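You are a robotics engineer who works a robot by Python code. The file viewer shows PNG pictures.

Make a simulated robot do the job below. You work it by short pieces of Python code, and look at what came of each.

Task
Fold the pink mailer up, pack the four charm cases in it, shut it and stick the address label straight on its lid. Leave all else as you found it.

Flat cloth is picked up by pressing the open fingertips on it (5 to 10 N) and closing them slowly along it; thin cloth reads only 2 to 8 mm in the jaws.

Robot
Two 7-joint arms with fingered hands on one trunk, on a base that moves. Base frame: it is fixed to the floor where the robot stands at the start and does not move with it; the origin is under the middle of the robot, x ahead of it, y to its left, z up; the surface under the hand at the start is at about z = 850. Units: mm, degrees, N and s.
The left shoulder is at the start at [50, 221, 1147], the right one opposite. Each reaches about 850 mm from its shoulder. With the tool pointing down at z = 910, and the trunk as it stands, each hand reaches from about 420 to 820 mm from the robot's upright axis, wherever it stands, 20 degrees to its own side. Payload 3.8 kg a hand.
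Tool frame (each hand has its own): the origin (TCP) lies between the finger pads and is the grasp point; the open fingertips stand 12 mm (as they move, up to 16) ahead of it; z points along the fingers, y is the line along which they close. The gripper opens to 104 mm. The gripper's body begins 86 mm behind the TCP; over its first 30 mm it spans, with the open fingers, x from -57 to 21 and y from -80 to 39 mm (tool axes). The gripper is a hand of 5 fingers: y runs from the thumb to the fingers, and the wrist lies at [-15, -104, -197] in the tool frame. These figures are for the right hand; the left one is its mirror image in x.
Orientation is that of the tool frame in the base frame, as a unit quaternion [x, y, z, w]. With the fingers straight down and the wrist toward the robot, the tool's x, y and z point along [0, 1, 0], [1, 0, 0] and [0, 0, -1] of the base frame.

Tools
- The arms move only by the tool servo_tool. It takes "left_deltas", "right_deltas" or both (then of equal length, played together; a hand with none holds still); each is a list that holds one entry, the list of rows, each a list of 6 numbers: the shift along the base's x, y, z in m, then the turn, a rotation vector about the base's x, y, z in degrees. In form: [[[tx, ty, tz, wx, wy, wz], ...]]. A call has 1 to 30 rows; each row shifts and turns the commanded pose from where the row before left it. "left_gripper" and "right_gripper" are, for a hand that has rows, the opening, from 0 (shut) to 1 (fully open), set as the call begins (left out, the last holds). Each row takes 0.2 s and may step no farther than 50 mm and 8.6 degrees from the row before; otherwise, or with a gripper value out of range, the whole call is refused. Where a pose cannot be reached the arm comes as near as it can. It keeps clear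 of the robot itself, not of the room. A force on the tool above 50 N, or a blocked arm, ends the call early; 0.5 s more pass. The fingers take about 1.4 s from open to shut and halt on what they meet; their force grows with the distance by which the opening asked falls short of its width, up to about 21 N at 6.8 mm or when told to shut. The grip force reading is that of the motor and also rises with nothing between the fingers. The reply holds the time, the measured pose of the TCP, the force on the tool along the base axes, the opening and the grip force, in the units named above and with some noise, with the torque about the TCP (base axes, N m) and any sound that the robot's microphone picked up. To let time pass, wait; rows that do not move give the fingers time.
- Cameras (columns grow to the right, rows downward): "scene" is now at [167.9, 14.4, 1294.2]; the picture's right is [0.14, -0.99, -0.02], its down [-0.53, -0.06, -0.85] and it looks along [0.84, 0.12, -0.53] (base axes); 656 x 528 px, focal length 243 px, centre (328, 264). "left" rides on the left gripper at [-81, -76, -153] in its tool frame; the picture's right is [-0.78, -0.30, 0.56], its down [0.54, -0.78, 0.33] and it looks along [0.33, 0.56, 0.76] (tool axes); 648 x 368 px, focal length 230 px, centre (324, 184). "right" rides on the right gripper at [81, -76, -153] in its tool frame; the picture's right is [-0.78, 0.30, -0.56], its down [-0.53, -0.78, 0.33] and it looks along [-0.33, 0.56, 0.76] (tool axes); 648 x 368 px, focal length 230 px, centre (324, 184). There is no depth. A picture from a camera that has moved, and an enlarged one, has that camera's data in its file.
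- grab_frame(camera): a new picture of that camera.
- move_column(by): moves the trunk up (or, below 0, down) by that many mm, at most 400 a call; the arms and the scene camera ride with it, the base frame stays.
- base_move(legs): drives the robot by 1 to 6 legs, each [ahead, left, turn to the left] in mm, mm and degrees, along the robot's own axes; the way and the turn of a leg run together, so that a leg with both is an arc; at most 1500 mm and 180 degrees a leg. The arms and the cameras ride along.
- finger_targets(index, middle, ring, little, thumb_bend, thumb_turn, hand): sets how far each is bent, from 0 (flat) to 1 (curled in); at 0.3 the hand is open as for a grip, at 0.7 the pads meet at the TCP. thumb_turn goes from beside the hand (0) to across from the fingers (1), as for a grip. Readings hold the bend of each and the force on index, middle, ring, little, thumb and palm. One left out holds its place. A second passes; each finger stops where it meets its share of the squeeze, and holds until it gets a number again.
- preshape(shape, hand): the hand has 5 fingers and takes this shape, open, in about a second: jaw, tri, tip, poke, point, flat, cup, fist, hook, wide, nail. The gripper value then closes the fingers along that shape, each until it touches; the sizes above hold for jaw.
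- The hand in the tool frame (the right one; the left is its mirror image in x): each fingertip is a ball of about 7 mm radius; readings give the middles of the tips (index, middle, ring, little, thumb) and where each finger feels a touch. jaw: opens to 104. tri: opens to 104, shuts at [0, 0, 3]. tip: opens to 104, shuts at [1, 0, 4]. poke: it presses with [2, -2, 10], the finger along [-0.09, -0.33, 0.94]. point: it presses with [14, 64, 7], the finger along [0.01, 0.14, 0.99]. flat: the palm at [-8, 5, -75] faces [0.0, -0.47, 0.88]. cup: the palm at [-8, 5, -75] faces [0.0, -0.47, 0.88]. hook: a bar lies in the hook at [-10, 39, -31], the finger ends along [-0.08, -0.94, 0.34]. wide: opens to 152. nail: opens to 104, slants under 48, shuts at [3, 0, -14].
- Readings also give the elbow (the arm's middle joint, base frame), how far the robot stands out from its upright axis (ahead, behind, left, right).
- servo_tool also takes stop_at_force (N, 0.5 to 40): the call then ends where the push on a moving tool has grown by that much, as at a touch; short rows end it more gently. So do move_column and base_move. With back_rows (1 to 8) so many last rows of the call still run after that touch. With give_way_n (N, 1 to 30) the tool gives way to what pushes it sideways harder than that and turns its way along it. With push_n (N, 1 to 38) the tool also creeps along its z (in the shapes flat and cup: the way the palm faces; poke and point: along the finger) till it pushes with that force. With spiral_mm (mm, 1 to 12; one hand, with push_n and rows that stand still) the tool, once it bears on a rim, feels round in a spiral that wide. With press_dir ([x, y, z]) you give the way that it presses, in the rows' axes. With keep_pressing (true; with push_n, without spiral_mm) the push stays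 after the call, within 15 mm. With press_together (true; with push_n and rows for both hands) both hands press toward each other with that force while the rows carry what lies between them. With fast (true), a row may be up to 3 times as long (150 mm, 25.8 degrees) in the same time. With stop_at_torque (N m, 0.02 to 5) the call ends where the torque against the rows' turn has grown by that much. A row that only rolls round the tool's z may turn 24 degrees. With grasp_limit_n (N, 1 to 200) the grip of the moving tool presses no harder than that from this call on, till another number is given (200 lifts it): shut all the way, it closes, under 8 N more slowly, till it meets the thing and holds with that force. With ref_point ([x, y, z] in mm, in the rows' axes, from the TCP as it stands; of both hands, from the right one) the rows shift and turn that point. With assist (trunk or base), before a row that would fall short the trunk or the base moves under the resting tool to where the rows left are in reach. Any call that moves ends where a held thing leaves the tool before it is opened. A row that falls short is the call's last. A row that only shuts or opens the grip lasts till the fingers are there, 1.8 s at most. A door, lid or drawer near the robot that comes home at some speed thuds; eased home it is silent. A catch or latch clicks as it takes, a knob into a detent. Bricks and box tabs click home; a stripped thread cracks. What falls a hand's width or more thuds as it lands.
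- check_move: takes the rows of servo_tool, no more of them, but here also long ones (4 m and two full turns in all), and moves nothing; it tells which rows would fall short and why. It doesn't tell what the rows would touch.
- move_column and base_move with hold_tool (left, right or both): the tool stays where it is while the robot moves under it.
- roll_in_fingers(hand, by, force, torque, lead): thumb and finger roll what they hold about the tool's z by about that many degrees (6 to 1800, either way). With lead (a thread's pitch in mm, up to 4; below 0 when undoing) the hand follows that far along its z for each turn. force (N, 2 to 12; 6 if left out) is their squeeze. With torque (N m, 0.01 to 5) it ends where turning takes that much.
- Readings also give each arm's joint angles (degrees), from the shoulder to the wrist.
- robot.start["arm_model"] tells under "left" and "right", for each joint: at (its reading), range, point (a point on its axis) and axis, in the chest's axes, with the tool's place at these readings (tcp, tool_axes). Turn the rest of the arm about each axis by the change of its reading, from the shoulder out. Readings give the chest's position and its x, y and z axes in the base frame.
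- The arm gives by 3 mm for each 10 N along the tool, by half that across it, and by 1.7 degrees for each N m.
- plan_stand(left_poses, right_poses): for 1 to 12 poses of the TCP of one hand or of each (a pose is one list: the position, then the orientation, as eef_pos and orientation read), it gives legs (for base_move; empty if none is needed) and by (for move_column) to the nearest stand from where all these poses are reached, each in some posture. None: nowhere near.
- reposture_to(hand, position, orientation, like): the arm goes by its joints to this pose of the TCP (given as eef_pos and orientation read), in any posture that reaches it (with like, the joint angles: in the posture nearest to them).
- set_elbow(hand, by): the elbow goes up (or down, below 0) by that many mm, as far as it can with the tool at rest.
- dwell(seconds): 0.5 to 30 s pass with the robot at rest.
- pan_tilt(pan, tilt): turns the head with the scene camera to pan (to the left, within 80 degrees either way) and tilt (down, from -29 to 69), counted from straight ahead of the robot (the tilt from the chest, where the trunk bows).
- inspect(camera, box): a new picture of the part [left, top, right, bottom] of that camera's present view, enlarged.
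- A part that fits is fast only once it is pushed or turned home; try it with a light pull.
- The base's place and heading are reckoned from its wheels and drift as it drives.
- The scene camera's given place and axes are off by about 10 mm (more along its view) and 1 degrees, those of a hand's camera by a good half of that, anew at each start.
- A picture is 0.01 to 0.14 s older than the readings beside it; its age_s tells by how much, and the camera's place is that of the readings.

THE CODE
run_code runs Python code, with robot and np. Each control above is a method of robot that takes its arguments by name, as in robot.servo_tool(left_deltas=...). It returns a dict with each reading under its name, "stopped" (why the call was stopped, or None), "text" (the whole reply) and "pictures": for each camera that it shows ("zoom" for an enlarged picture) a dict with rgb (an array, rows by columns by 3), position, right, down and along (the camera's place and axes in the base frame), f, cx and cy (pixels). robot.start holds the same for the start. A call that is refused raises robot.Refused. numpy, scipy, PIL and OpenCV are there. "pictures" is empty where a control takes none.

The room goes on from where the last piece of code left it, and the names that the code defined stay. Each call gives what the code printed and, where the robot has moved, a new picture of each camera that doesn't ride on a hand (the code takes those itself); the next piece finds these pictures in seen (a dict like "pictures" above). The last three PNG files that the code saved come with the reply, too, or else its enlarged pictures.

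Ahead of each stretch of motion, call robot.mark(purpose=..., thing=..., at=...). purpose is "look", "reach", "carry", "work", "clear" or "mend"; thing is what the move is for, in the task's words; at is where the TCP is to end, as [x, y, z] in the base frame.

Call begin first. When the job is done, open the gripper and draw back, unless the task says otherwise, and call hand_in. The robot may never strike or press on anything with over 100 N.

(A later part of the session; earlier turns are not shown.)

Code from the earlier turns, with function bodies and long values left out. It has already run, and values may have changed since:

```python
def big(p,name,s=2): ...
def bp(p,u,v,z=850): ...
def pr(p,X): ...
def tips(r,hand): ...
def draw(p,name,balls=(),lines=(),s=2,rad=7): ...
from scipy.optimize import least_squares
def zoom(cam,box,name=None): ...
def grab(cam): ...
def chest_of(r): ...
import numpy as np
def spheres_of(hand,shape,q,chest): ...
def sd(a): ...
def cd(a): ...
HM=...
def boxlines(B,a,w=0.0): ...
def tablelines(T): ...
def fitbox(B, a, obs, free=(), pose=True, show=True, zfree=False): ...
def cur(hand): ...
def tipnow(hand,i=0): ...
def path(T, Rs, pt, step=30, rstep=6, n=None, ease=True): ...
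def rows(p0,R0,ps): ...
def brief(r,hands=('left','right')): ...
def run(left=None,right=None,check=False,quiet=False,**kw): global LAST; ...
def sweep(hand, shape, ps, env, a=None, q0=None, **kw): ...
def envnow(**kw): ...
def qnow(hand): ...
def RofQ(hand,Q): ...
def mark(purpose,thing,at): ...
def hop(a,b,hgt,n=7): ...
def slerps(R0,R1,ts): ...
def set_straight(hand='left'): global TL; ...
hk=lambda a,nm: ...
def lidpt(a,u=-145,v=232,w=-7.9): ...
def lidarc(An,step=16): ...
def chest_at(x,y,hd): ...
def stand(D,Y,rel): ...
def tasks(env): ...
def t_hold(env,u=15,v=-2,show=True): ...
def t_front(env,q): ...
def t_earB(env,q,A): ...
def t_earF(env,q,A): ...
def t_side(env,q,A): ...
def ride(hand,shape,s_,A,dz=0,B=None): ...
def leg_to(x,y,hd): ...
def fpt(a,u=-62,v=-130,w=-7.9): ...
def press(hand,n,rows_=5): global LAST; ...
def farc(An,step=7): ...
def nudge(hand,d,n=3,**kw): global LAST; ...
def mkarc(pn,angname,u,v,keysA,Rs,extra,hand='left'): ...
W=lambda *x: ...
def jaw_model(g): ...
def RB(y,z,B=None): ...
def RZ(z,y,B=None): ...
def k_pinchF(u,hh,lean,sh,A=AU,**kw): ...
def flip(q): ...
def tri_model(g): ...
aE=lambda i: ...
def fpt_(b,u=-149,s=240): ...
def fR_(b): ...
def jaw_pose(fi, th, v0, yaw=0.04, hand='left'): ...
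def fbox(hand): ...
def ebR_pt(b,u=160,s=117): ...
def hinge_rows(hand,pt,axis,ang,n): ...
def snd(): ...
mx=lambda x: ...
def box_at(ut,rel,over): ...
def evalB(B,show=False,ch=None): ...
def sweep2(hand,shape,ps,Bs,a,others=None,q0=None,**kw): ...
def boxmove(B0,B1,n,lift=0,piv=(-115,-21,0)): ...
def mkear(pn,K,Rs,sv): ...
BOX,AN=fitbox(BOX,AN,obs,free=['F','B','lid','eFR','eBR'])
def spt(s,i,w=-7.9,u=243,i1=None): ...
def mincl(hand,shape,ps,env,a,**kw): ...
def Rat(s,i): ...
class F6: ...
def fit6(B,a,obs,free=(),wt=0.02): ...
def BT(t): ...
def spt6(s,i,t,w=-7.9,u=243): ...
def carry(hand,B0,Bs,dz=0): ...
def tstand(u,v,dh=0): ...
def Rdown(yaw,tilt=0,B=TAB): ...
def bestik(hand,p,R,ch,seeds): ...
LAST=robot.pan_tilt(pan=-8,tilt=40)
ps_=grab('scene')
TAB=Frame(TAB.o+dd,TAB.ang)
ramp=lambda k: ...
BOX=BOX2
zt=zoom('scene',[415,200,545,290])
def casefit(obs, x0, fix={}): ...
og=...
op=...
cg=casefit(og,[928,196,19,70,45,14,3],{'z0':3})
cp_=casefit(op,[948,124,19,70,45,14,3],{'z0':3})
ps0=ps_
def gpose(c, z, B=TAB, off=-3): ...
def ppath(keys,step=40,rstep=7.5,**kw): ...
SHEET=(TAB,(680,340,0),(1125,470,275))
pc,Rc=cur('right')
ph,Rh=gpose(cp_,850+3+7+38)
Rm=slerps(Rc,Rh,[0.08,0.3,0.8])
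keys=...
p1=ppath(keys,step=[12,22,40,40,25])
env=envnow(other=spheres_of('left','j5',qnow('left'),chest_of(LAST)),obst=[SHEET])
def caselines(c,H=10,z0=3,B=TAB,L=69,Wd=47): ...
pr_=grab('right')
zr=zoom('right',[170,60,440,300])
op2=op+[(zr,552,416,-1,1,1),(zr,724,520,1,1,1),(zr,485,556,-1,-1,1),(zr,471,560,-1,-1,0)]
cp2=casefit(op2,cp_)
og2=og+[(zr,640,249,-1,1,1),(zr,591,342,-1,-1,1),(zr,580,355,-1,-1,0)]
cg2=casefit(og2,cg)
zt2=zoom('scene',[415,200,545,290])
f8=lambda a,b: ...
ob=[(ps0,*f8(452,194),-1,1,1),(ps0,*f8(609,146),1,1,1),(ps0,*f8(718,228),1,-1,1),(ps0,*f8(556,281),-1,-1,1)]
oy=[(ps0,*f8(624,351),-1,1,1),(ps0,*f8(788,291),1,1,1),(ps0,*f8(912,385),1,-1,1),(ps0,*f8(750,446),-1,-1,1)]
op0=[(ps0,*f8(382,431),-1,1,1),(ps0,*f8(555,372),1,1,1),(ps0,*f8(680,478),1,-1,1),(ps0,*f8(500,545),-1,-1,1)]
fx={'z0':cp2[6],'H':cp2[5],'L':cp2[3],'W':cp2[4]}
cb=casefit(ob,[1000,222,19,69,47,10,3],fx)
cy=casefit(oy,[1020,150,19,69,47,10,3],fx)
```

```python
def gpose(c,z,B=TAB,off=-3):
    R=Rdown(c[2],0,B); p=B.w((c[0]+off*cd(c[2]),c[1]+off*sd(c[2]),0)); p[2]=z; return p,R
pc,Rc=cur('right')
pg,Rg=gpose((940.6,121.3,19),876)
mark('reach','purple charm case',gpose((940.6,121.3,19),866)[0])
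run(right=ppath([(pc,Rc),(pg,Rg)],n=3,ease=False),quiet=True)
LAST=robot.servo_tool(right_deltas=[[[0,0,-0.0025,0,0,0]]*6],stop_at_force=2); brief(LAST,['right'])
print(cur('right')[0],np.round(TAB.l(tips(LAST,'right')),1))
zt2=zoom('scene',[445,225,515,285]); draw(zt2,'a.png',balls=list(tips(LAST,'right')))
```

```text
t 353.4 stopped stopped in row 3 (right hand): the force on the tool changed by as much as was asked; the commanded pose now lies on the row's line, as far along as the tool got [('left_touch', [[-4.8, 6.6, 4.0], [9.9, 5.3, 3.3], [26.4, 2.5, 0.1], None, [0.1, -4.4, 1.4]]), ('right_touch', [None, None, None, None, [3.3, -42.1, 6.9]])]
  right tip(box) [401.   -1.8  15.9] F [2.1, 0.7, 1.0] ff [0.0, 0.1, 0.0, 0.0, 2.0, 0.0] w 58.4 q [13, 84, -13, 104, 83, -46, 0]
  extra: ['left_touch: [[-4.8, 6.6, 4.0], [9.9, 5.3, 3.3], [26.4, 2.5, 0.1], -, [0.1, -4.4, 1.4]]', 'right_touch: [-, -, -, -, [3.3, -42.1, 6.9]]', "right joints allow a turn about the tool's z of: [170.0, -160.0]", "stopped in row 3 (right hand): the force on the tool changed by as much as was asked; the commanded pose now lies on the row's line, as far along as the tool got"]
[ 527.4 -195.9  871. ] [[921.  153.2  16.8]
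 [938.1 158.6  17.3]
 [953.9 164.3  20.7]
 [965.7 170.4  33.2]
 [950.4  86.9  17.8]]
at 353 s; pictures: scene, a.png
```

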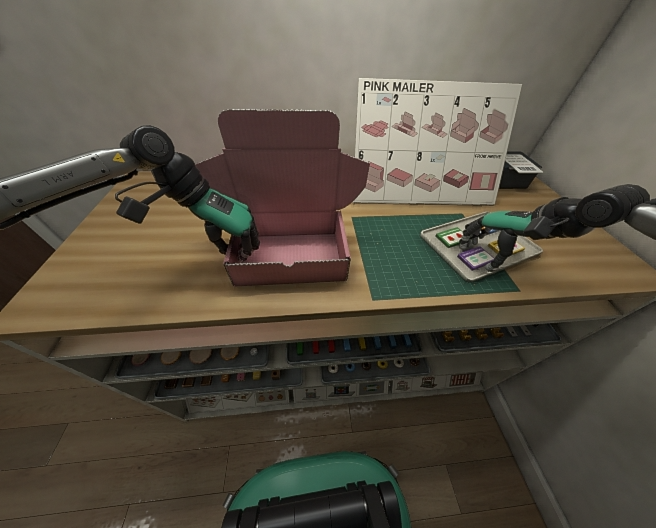

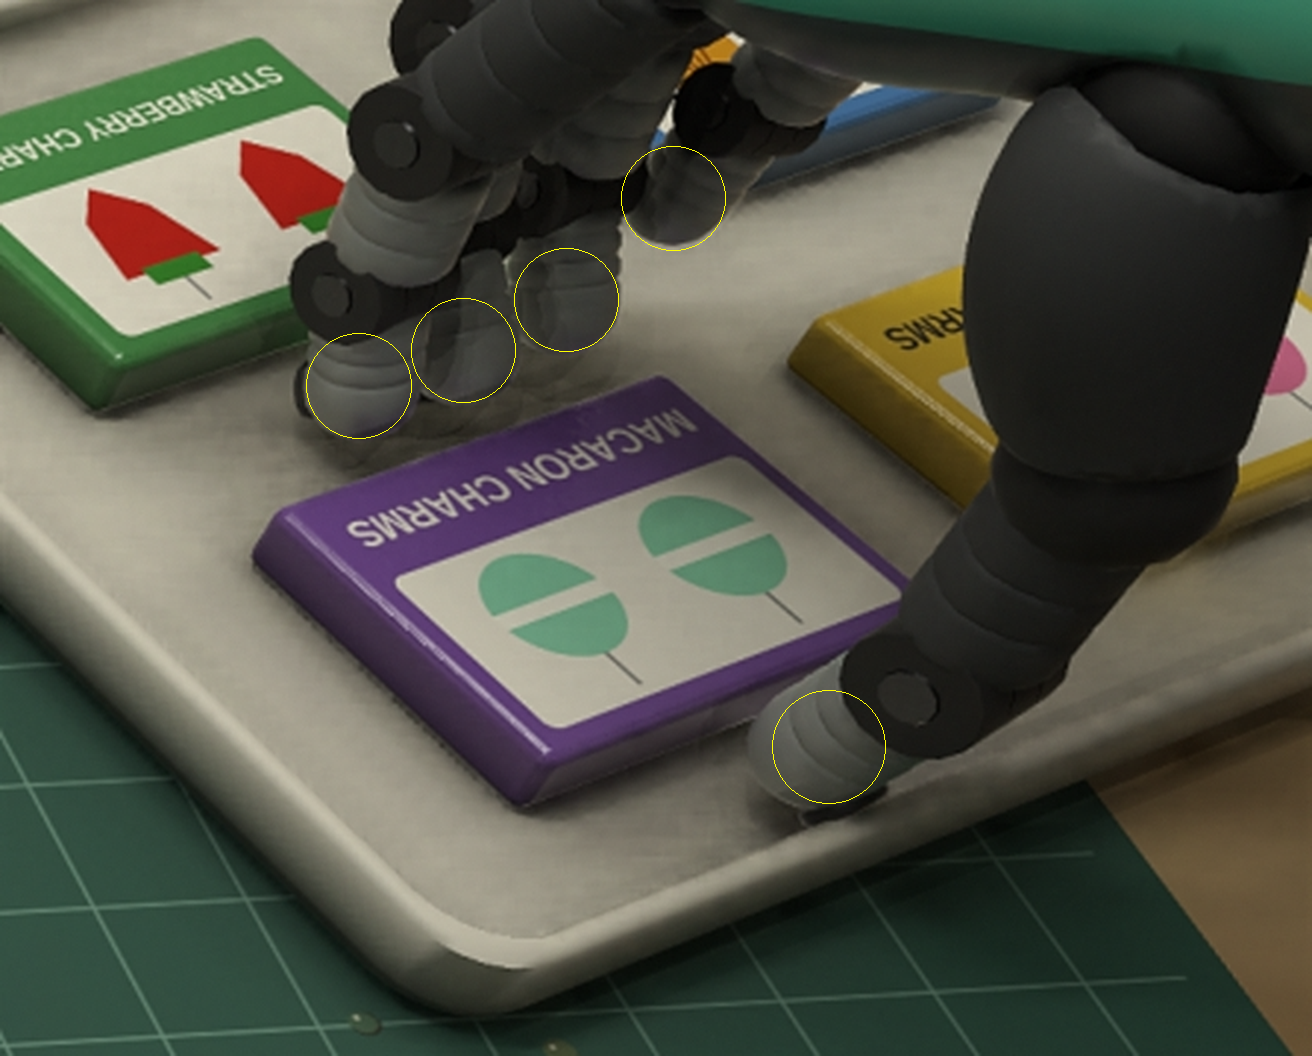

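```python
yv=cur('right')[1][:,1]
d=list(map(float,yv*0.0005))
LAST=robot.servo_tool(right_deltas=[[d+[0,0,0]]*2],right_gripper=0.5)
LAST=robot.servo_tool(right_deltas=[[[0,0,-0.002,0,0,0]]*4],stop_at_force=2.5); brief(LAST,['right'])
print(cur('right')[0],np.round(TAB.l(tips(LAST,'right')),1))
zt2=zoom('scene',[445,225,515,285]); draw(zt2,'a.png',balls=list(tips(LAST,'right')))
```

```text
t 356.1 stopped stopped in row 4 (right hand): the force on the tool changed by as much as was asked; the commanded pose now lies on the row's line, as far along as the tool got [('left_touch', [[-4.6, 8.0, 3.7], [9.9, 5.9, 2.9], [26.7, 2.9, 0.1], None, [0.4, -4.0, 0.6]]), ('right_touch', [None, [-8.1, 32.4, 12.5], None, None, None])]
  right tip(box) [401.2  -2.8  11.8] F [-0.2, -0.3, 1.0] ff [0.0, 0.9, 0.0, 0.0, 0.0, 0.1] w 52.2 q [13, 83, -14, 104, 82, -46, 0]
  extra: ['left_touch: [[-4.6, 8.0, 3.7], [9.9, 5.9, 2.9], [26.7, 2.9, 0.1], -, [0.4, -4.0, 0.6]]', 'right_touch: [-, [-8.1, 32.4, 12.5], -, -, -]', "right joints allow a turn about the tool's z of: [170.0, -160.0]", "stopped in row 4 (right hand): the force on the tool changed by as much as was asked; the commanded pose now lies on the row's line, as far along as the tool got"]
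[ 528.8 -194.8  866.8] [[921.2 152.2  12.7]
 [937.6 157.   13.1]
 [953.9 164.2  16.7]
 [966.3 168.8  29.5]
 [949.6  90.6  13.5]]
at 356 s; pictures: scene, a.png
```

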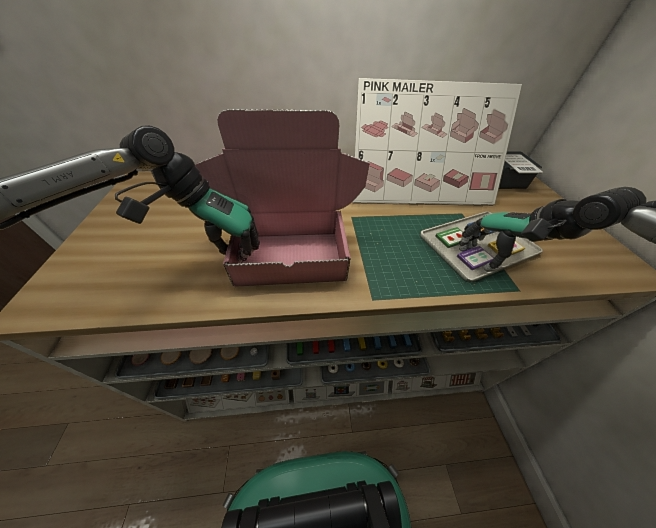

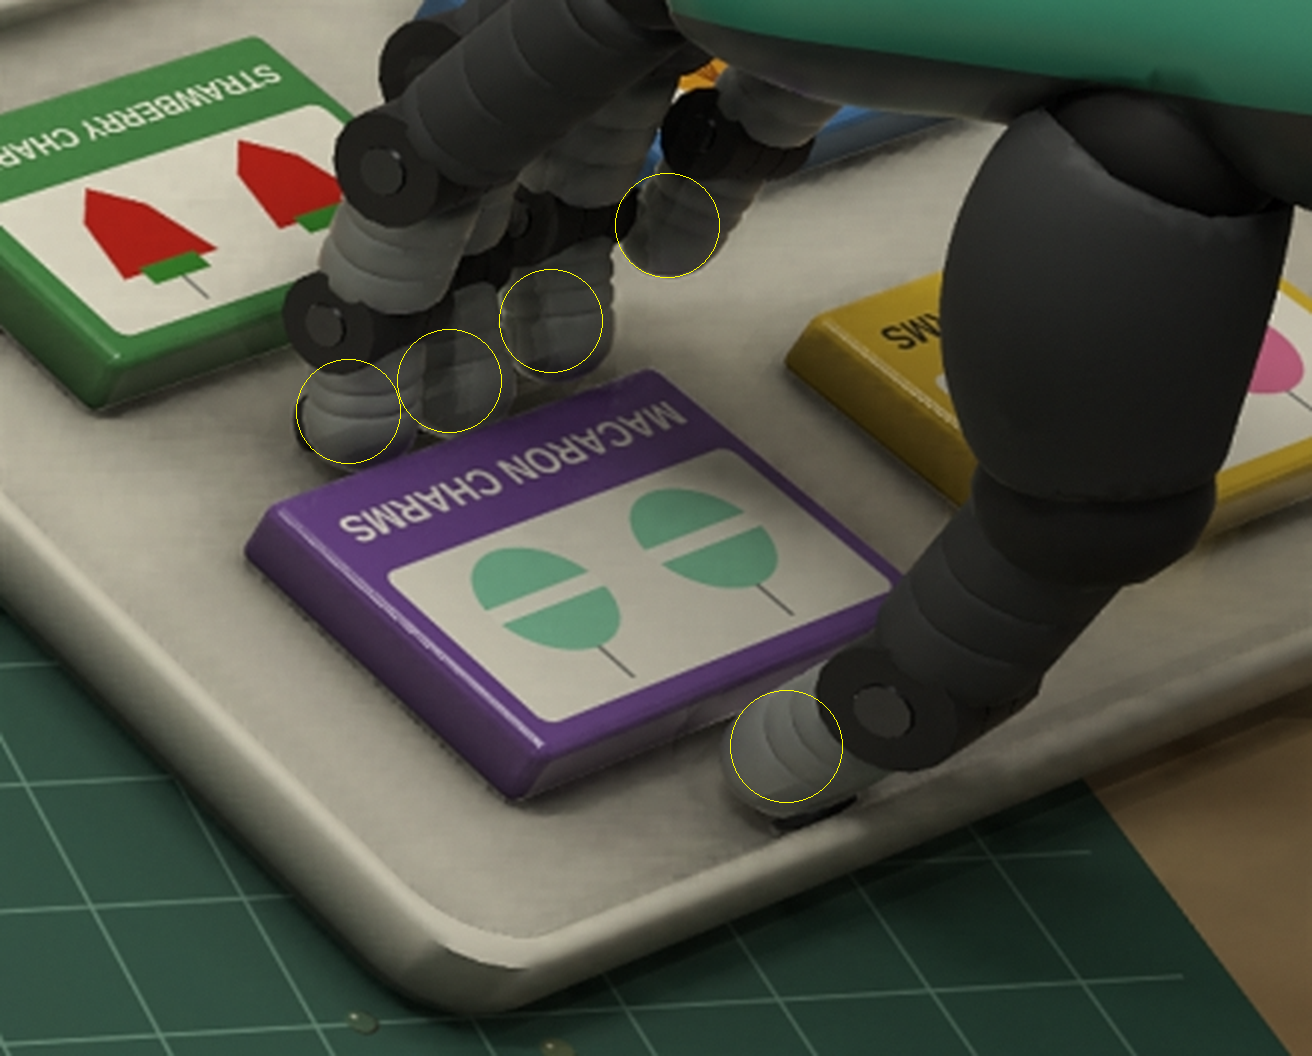

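```python
LAST=robot.servo_tool(right_deltas=[[[0,0,0.0003,0,0,0]]+[[0.]*6]*2],right_gripper=0.3,grasp_limit_n=10); brief(LAST,['right'])
print(LAST['right_grip_force'] if 'right_grip_force' in LAST else [k for k in LAST if 'grip' in k])
def carrypath(tu,zt_,tv=3):
    pc,Rc=cur('right'); pe,Re=gpose((tu,tv,0),zt_,BOX)
    Rm=slerps(Rc,Re,[0.05,0.6,0.95])
    a=pc+[0,0,22]; hi=850+104
    b=pc+TAB.R@[-45,0,0]; b[2]=850+70
    c=BOX.w((175,tv,0)); c[2]=hi
    d=BOX.w((min(tu+22,55),tv,0)); d[2]=hi-4
    e=pe.copy(); e[2]=max(zt_+25,850+60)
    return ppath([(pc,Rc),(a,Rc),(b,Rm[0]),(c,Rm[1]),(d,Rm[2]),(e,Re),(pe,Re)],step=[14,32,45,40,24,14])
p2=carrypath(-26,866)
env=envnow(other=spheres_of('left','j5',qnow('left'),chest_of(LAST)),obst=[SHEET])
sweep('right','j45',p2[3:],env,a=AN); sweep('right','j55',p2[-1:],env,a=AN)
run(right=p2,check=True)
for p,R in p2: print(np.round(BOX.l(p)),end=' ')
```

```text
t 357.3 stopped None [('left_touch', [[-5.0, 6.4, 4.1], [9.7, 4.2, 3.0], [27.2, 2.8, 0.1], None, [0.2, -4.0, 1.1]]), ('right_touch', [[6.9, 23.8, 4.3], [-10.4, 23.3, 4.0], [-26.7, 23.5, 2.0], None, [-0.4, -24.2, 2.7]])]
  right tip(box) [402.   -7.3  12.2] F [-0.1, -0.6, 0.4] ff [5.7, 2.5, 1.8, 0.0, 10.0, 0.1] w 43.7 q [13, 83, -14, 104, 82, -46, 0]
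  extra: ['left_mean force: [-0.8, -0.42, 0.77]', 'left_touch: [[-5.0, 6.4, 4.1], [9.7, 4.2, 3.0], [27.2, 2.8, 0.1], -, [0.2, -4.0, 1.1]]', 'right_mean force: [-0.02, -0.32, 0.31]', 'right_touch: [[6.9, 23.8, 4.3], [-10.4, 23.3, 4.0], [-26.7, 23.5, 2.0], -, [-0.4, -24.2, 2.7]]', "right joints allow a turn about the tool's z of: [170.0, -160.0]"]
[]
right sweep 19 [('base', (-0.3, 18)), ('-ikerr', (-0.0, 18)), ('table', (1.5, 18)), ('other', (14.6, 18)), ('fR', (16.3, 8)), ('lid', (17.2, 9))] q end [68, 14, -68, 90, 25, -88, 67]
right sweep 1 [('base', (-0.2, 0)), ('-ikerr', (-0.0, 0)), ('table', (1.6, 0)), ('other', (14.6, 0)), ('B', (26.6, 0)), ('F', (26.8, 0))] q end [56, 7, -54, 90, 12, -92, 56]
rows 22 max step {'right': (np.float64(37.5), np.float64(1.6))}
['every row is in reach']
[417. -33.  22.] [417. -33.  33.] [408. -33.  50.] [376. -33.  68.] [348. -29.  77.] [318. -24.  85.] [286. -17.  92.] [254. -10.  97.] [221.  -4. 101.] [188.   1. 103.] [155.   5. 103.] [119.   6. 103.] [ 81.   5. 102.] [ 46.   5. 102.] [ 16.   3. 100.] [-5.  3. 99.] [-21.   3.  82.] [-29.   3.  59.] [-29.   3.  44.] [-29.   3.  30.] [-29.   3.  20.] [-29.   3.  15.]
at 357 s; pictures: scene
```

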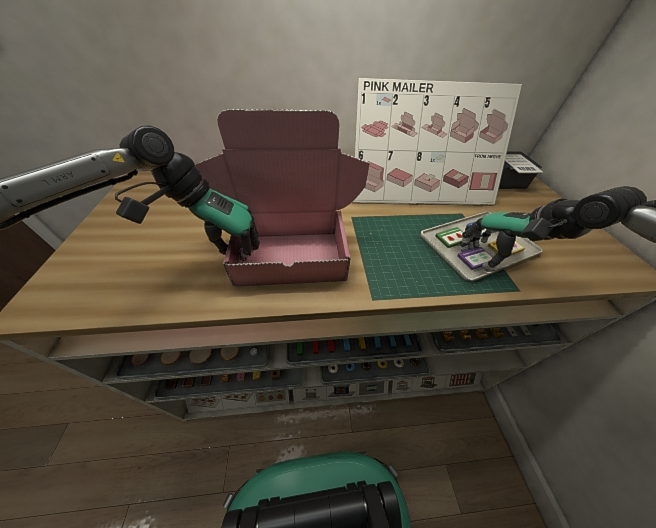

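```python
def carrypath(tu,zt_,tv=-2):
    pc,Rc=cur('right'); pe,Re=gpose((tu,tv,0),zt_,BOX)
    Rm=slerps(Rc,Re,[0.05,0.6,0.95])
    a=pc+[0,0,22]; hi=850+104
    b=pc+TAB.R@[-45,-8,0]; b[2]=850+70
    c=BOX.w((175,tv-8,0)); c[2]=hi
    d=BOX.w((min(tu+22,55),tv-5,0)); d[2]=hi-4
    e=pe.copy(); e[2]=max(zt_+25,850+60)
    return ppath([(pc,Rc),(a,Rc),(b,Rm[0]),(c,Rm[1]),(d,Rm[2]),(e,Re),(pe,Re)],step=[14,32,45,40,24,14])
p2=carrypath(-25,864.8)
mark('carry','purple charm case',p2[-1][0])
run(right=p2)
print(cur('right')[0],BOX.l(cur('right')[0]))
pr_=grab('right'); draw(pr_,'a.png',lines=boxlines(BOX,AN)+caselines((-25,-2,0),11,1,BOX))
zt2=zoom('scene',[400,195,550,290]); draw(zt2,'b.png',lines=sum([caselines(c,cp2[5],cp2[6]) for c in (cg2,cb,cy)],[]))
```

```text
t 362.2 stopped None [('left_touch', [[-7.5, 6.4, 3.2], [11.3, 5.5, 3.1], [27.4, 3.4, 0.4], None, [0.4, -3.6, 1.1]]), ('right_touch', [[6.1, 24.0, 4.1], [-10.6, 22.7, 4.0], [-28.2, 22.8, 2.7], None, [-0.6, -24.7, 2.8]])]
  left tip(box) [-106.4  -29.8   29.5] F [-0.3, 0.4, 1.5] ff [10.5, 3.9, 1.1, 0.0, 15.6, 0.1] w 8.2 q [88, 40, -83, 81, -74, 72, 118]
  right tip(box) [-33.   26.   12.1] F [0.5, 0.0, 0.2] ff [5.1, 2.8, 2.0, 0.0, 9.5, 0.0] w 42.5 q [63, 12, -63, 91, 20, -91, 63]
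  extra: ['left_touch: [[-7.5, 6.4, 3.2], [11.3, 5.5, 3.1], [27.4, 3.4, 0.4], -, [0.4, -3.6, 1.1]]', 'right_touch: [[6.1, 24.0, 4.1], [-10.6, 22.7, 4.0], [-28.2, 22.8, 2.7], -, [-0.6, -24.7, 2.8]]', "right joints allow a turn about the tool's z of: [50.0, -130.0]"]
[511.8 251.1 866.8] [-27.5  -2.   15.9]
at 362 s; pictures: scene, a.png, b.png
```

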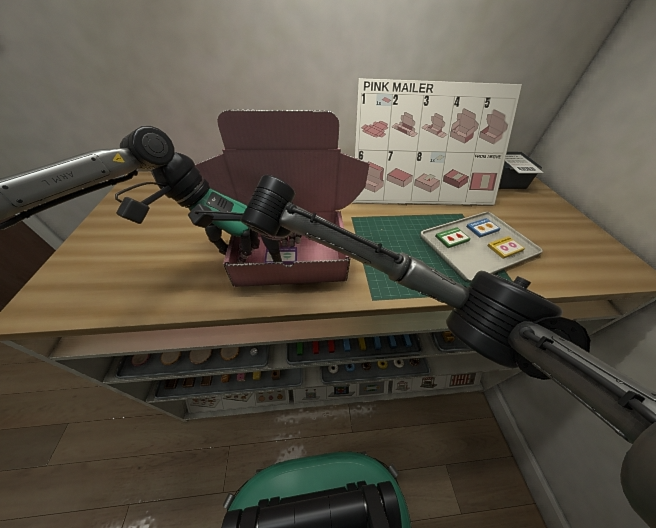

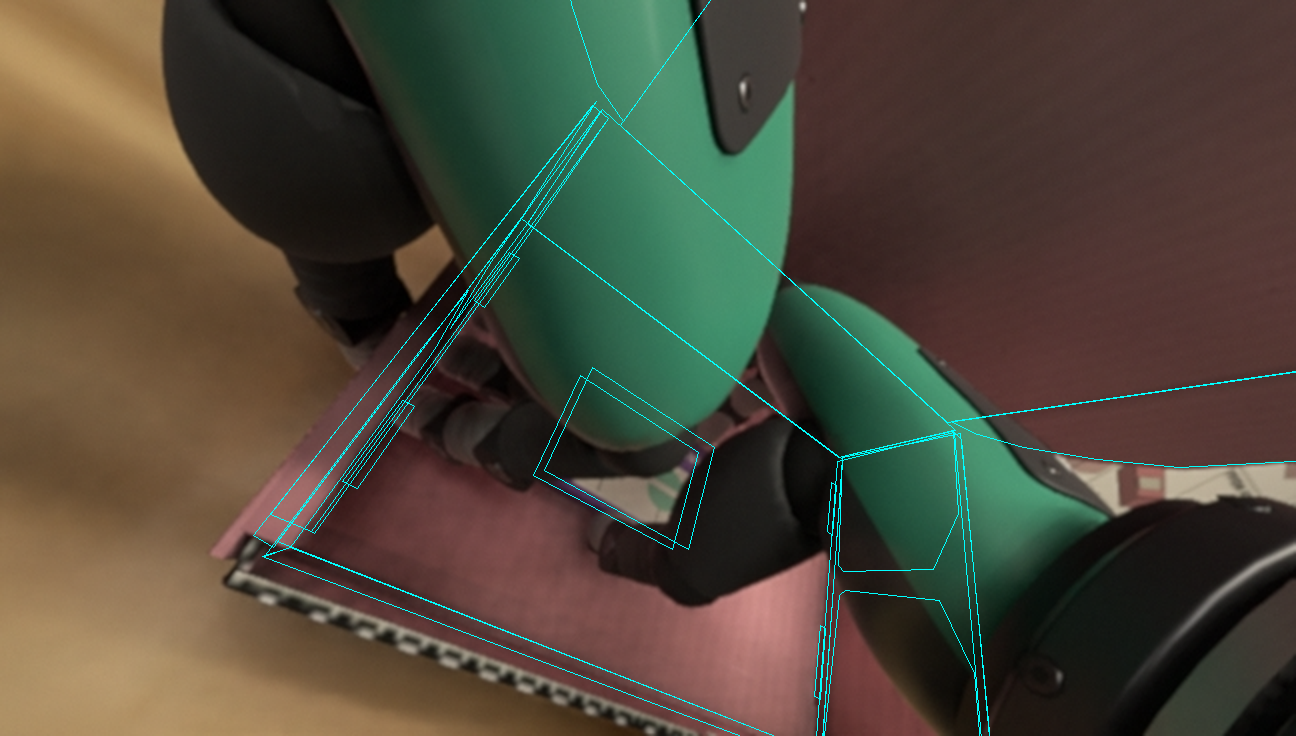

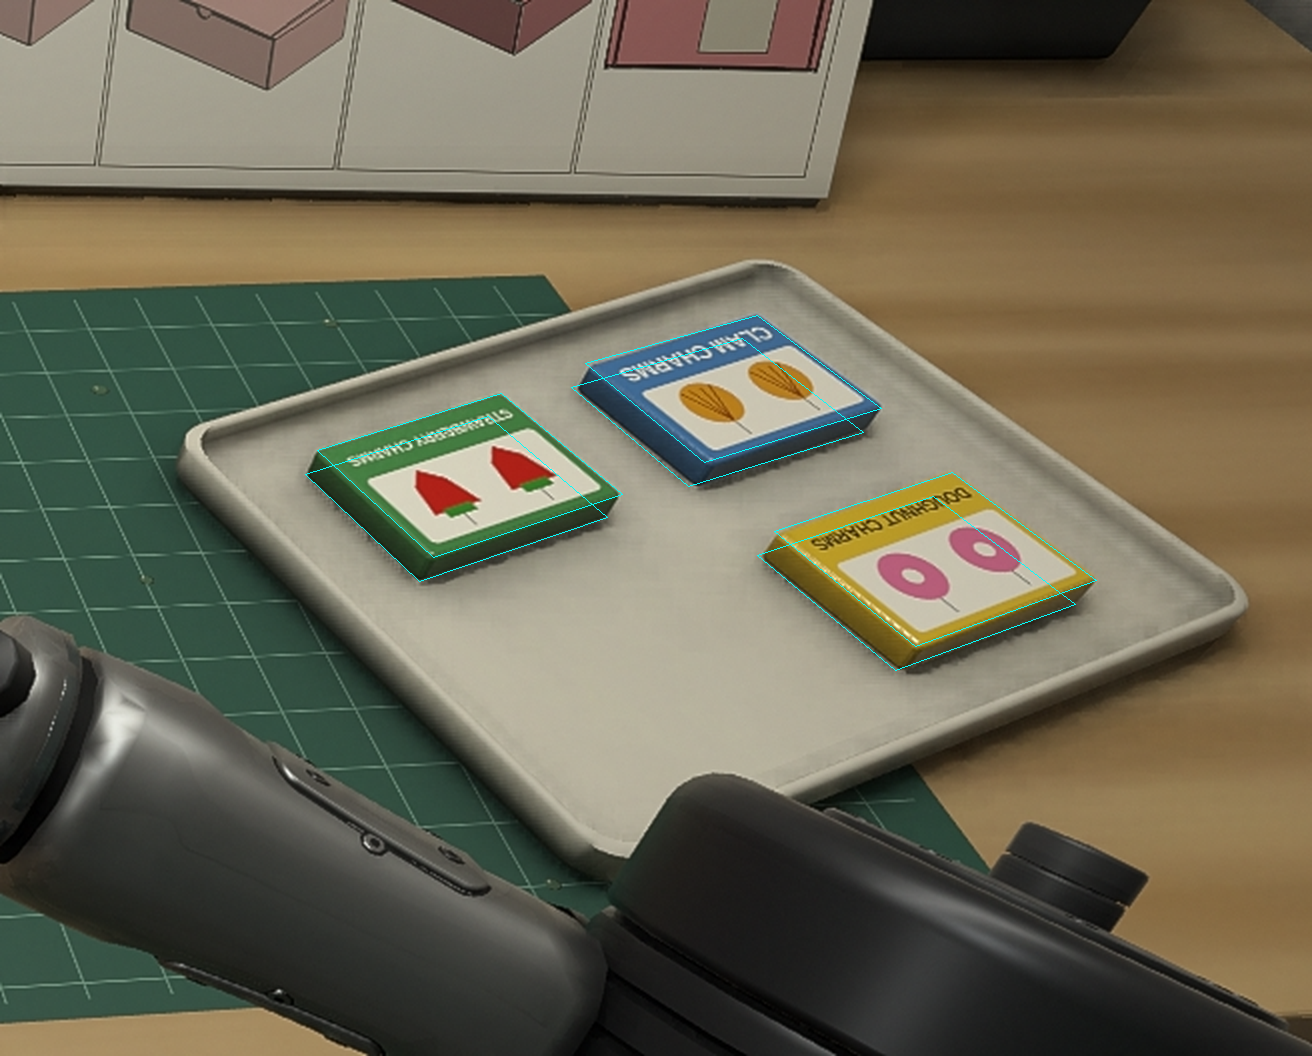

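```python
z1=zoom('scene',[205,190,375,300]); draw(z1,'a.png',lines=boxlines(BOX,AN),balls=list(tips(LAST,'right')))
pl_=grab('left'); draw(pl_,'b.png',lines=boxlines(BOX,AN),balls=list(tips(LAST,'right')))
```

```text
at 362 s; pictures: a.png, b.png
```

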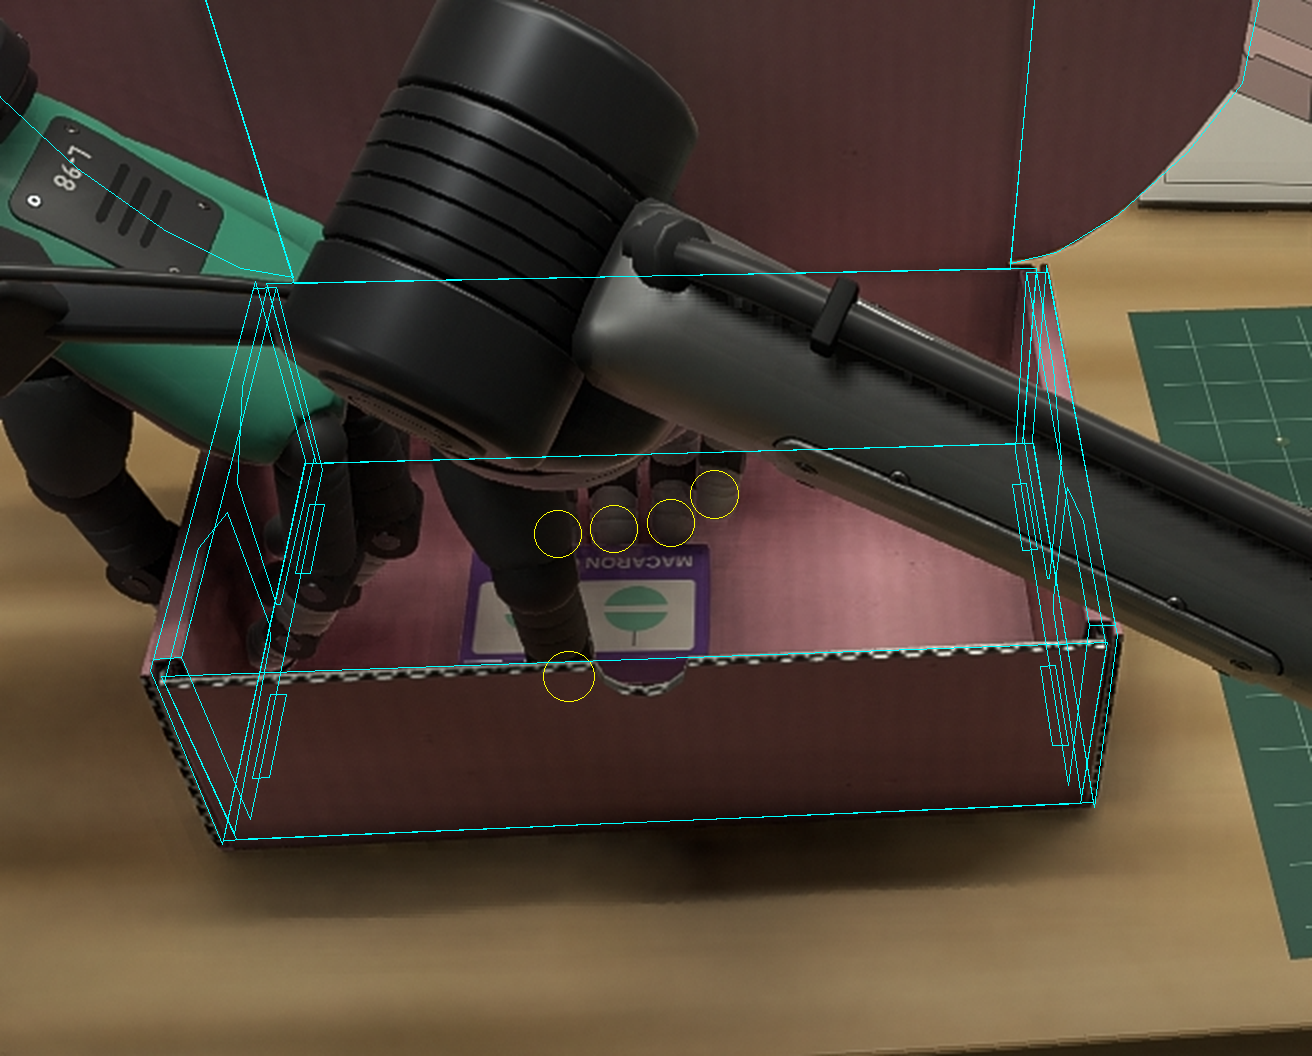

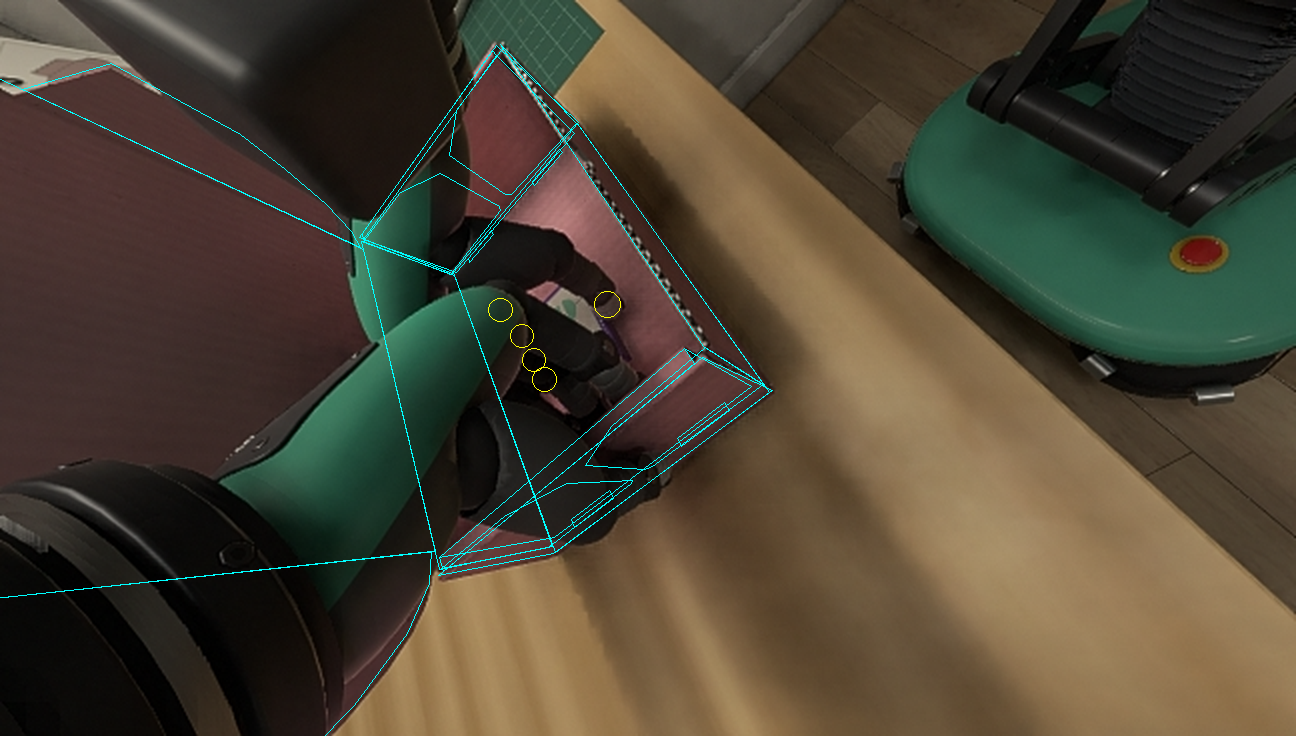

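```python
def incase(c,X): d=TAB.l(X)[:2]-np.array(c[:2]); return np.round([d[0]*cd(c[2])+d[1]*sd(c[2]),-d[0]*sd(c[2])+d[1]*cd(c[2])],1)
zt3=zoom('scene',[415,205,505,245]); big(zt3,'a.png')
for z in (863,865):
    print(z,'back in',[incase(c,bp(zt2,a/2,b/2,z)) for c,(a,b) in [(cg2,(300,403)),(cb,(640,300))]],'back out',[incase(c,bp(zt2,a/2,b/2,z)) for c,(a,b) in [(cg2,(300,388)),(cb,(640,288))]],
      'front in',[incase(cy,bp(zt2,a/2,b/2,z)) for a,b in [(1000,697),(1150,632)]], 'purple',incase(cp2,bp(zt2,700/2,815/2,z)))
print(incase(cp2,np.array([528.8,-194.8,0])))
```

```text
863 back in [array([-22.2,  44.1]), array([ 8.7, 44.3])] back out [array([-17.6,  49.6]), array([13.4, 49.1])] front in [array([-25.2, -43.8]), array([ 34.6, -41.6])] purple [-34.3 -41.6]
865 back in [array([-24.5,  42.4]), array([ 5.8, 42.6])] back out [array([-19.9,  47.9]), array([10.4, 47.3])] front in [array([-28. , -44.6]), array([ 31.5, -42.5])] purple [-36.5 -42.4]
[-2.5  2.3]
at 362 s; pictures: a.png
```

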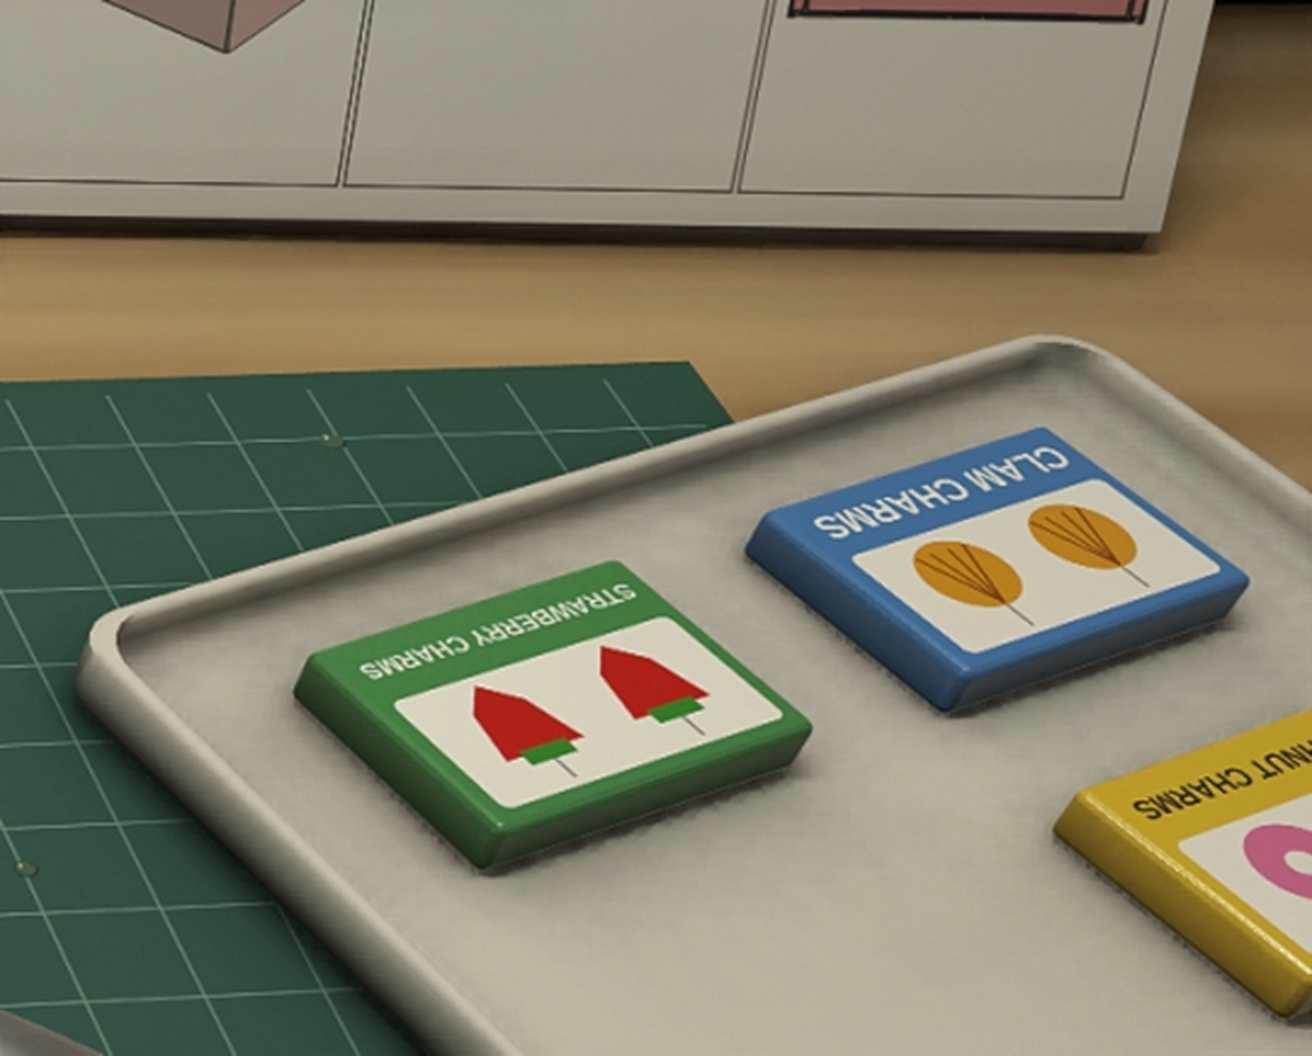

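```python
def bias(c,b): return (c[0]-b*sd(c[2]),c[1]+b*cd(c[2]),c[2])
def setdown(z,name):
    global LAST
    dz=z-cur('right')[0][2]
    if dz<-0.5: LAST=robot.servo_tool(right_deltas=[[[0,0,float(dz/2000),0,0,0]]*2],stop_at_force=2.5)
    print('set at',cur('right')[0][2],LAST['right_contact_force'],LAST['stopped'])
    mark('clear',name,cur('right')[0]+[0,0,60])
    LAST=robot.servo_tool(right_deltas=[[[0,0,0.0005,0,0,0]]],right_gripper=0.53)
def fetchpath(c,z=878):
    pc,Rc=cur('right'); pe,Re=gpose(c,z); Rm=slerps(Rc,Re,[0.05,0.4,0.95]); l=BOX.l(pc)
    a=pc.copy(); a[2]=max(pc[2]+25,850+58)
    b=BOX.w((min(l[0]+25,55),-8,0)); b[2]=850+98
    c_=BOX.w((175,-10,0)); c_[2]=850+100
    d=pe+TAB.R@[-40,-8,0]; d[2]=850+70
    e=pe+[0,0,16]
    return ppath([(pc,Rc),(a,Rc),(b,Rm[0]),(c_,Rm[1]),(d,Rm[2]),(e,Re),(pe,Re)],step=[18,28,42,45,30,14])
def pick(c,name):
    global LAST
    ps=fetchpath(c); mark('reach',name,gpose(c,867)[0]); run(right=ps,quiet=True)
    if LAST['stopped']: print(LAST['stopped']); return False
    print('hover',incase(c,cur('right')[0]),cur('right')[0][2])
    run(right=ppath([cur('right'),gpose(c,867.0)],n=3,ease=False),quiet=True,stop_at_force=2.5)
    print('down',incase(c,cur('right')[0]),cur('right')[0][2],LAST['right_contact_force'],LAST['right_finger forces'],LAST.get('right_touch'),LAST['stopped'])
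    if cur('right')[0][2]>868.5: return False
    LAST=robot.servo_tool(right_deltas=[[[0.]*6]],right_gripper=0.3,grasp_limit_n=10); brief(LAST,['right'])
    return 40<LAST['right_width']<48 and LAST['right_finger forces'][4]>5
setdown(864.3,'purple charm case')
env=envnow(other=spheres_of('left','j5',qnow('left'),chest_of(LAST)),obst=[SHEET])
cG=bias((cg2[0],cg2[1],19),-2.3)
sweep('right','j55',fetchpath(cG)[2:],env,a=AN)
ok=pick(cG,'green charm case'); print(ok)
zt2=zoom('scene',[415,205,505,265]); draw(zt2,'a.png',balls=list(tips(LAST,'right')))
z1=zoom('scene',[225,215,355,295]); draw(z1,'b.png',lines=caselines((-25,-2,0),11,1,BOX))
```

```text
set at 864.9 [0.4, -0.1, 0.8] stopped in row 2 (right hand): the force on the tool changed by as much as was asked; the commanded pose now lies on the row's line, as far along as the tool got
right sweep 18 [('-ikerr', (-0.0, 17)), ('table', (13.6, 17)), ('tR', (14.6, 6)), ('iR', (14.7, 6)), ('sR', (15.2, 6)), ('eBR', (18.8, 6))] q end [35, 55, -14, 91, 63, -68, -7]
hover [-3.4 -1.6] 879.2
down [-1.8 -0.2] 868.1 [-0.5, 0.6, 0.1] [0.0, 0.7, 0.0, 0.1, 0.0, 0.1] [None, [-6.7, 34.1, 12.3], None, None, None] None
t 372.0 stopped None [('left_touch', [[-6.4, 6.7, 4.3], [11.3, 4.9, 3.2], [27.0, 3.4, -0.6], None, [0.4, -4.5, 0.8]]), ('right_touch', [[5.6, 25.0, 4.2], [-10.2, 23.9, 5.2], [-28.9, 22.8, 1.4], None, [0.1, -24.6, 2.8]])]
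  right tip(box) [380.5  60.8  12.9] F [-0.5, 0.5, 0.3] ff [5.2, 2.4, 1.6, 0.1, 8.6, 0.0] w 44.0 q [40, 64, -28, 90, 70, -60, -4]
  extra: ['left_mean force: [0.14, -0.15, 0.77]', 'left_touch: [[-6.4, 6.7, 4.3], [11.3, 4.9, 3.2], [27.0, 3.4, -0.6], -, [0.4, -4.5, 0.8]]', 'right_mean force: [-0.03, -0.05, 0.4]', 'right_touch: [[5.6, 25.0, 4.2], [-10.2, 23.9, 5.2], [-28.9, 22.8, 1.4], -, [0.1, -24.6, 2.8]]', "right joints allow a turn about the tool's z of: [170.0, -80.0]"]
True
at 372 s; pictures: scene, a.png, b.png
```

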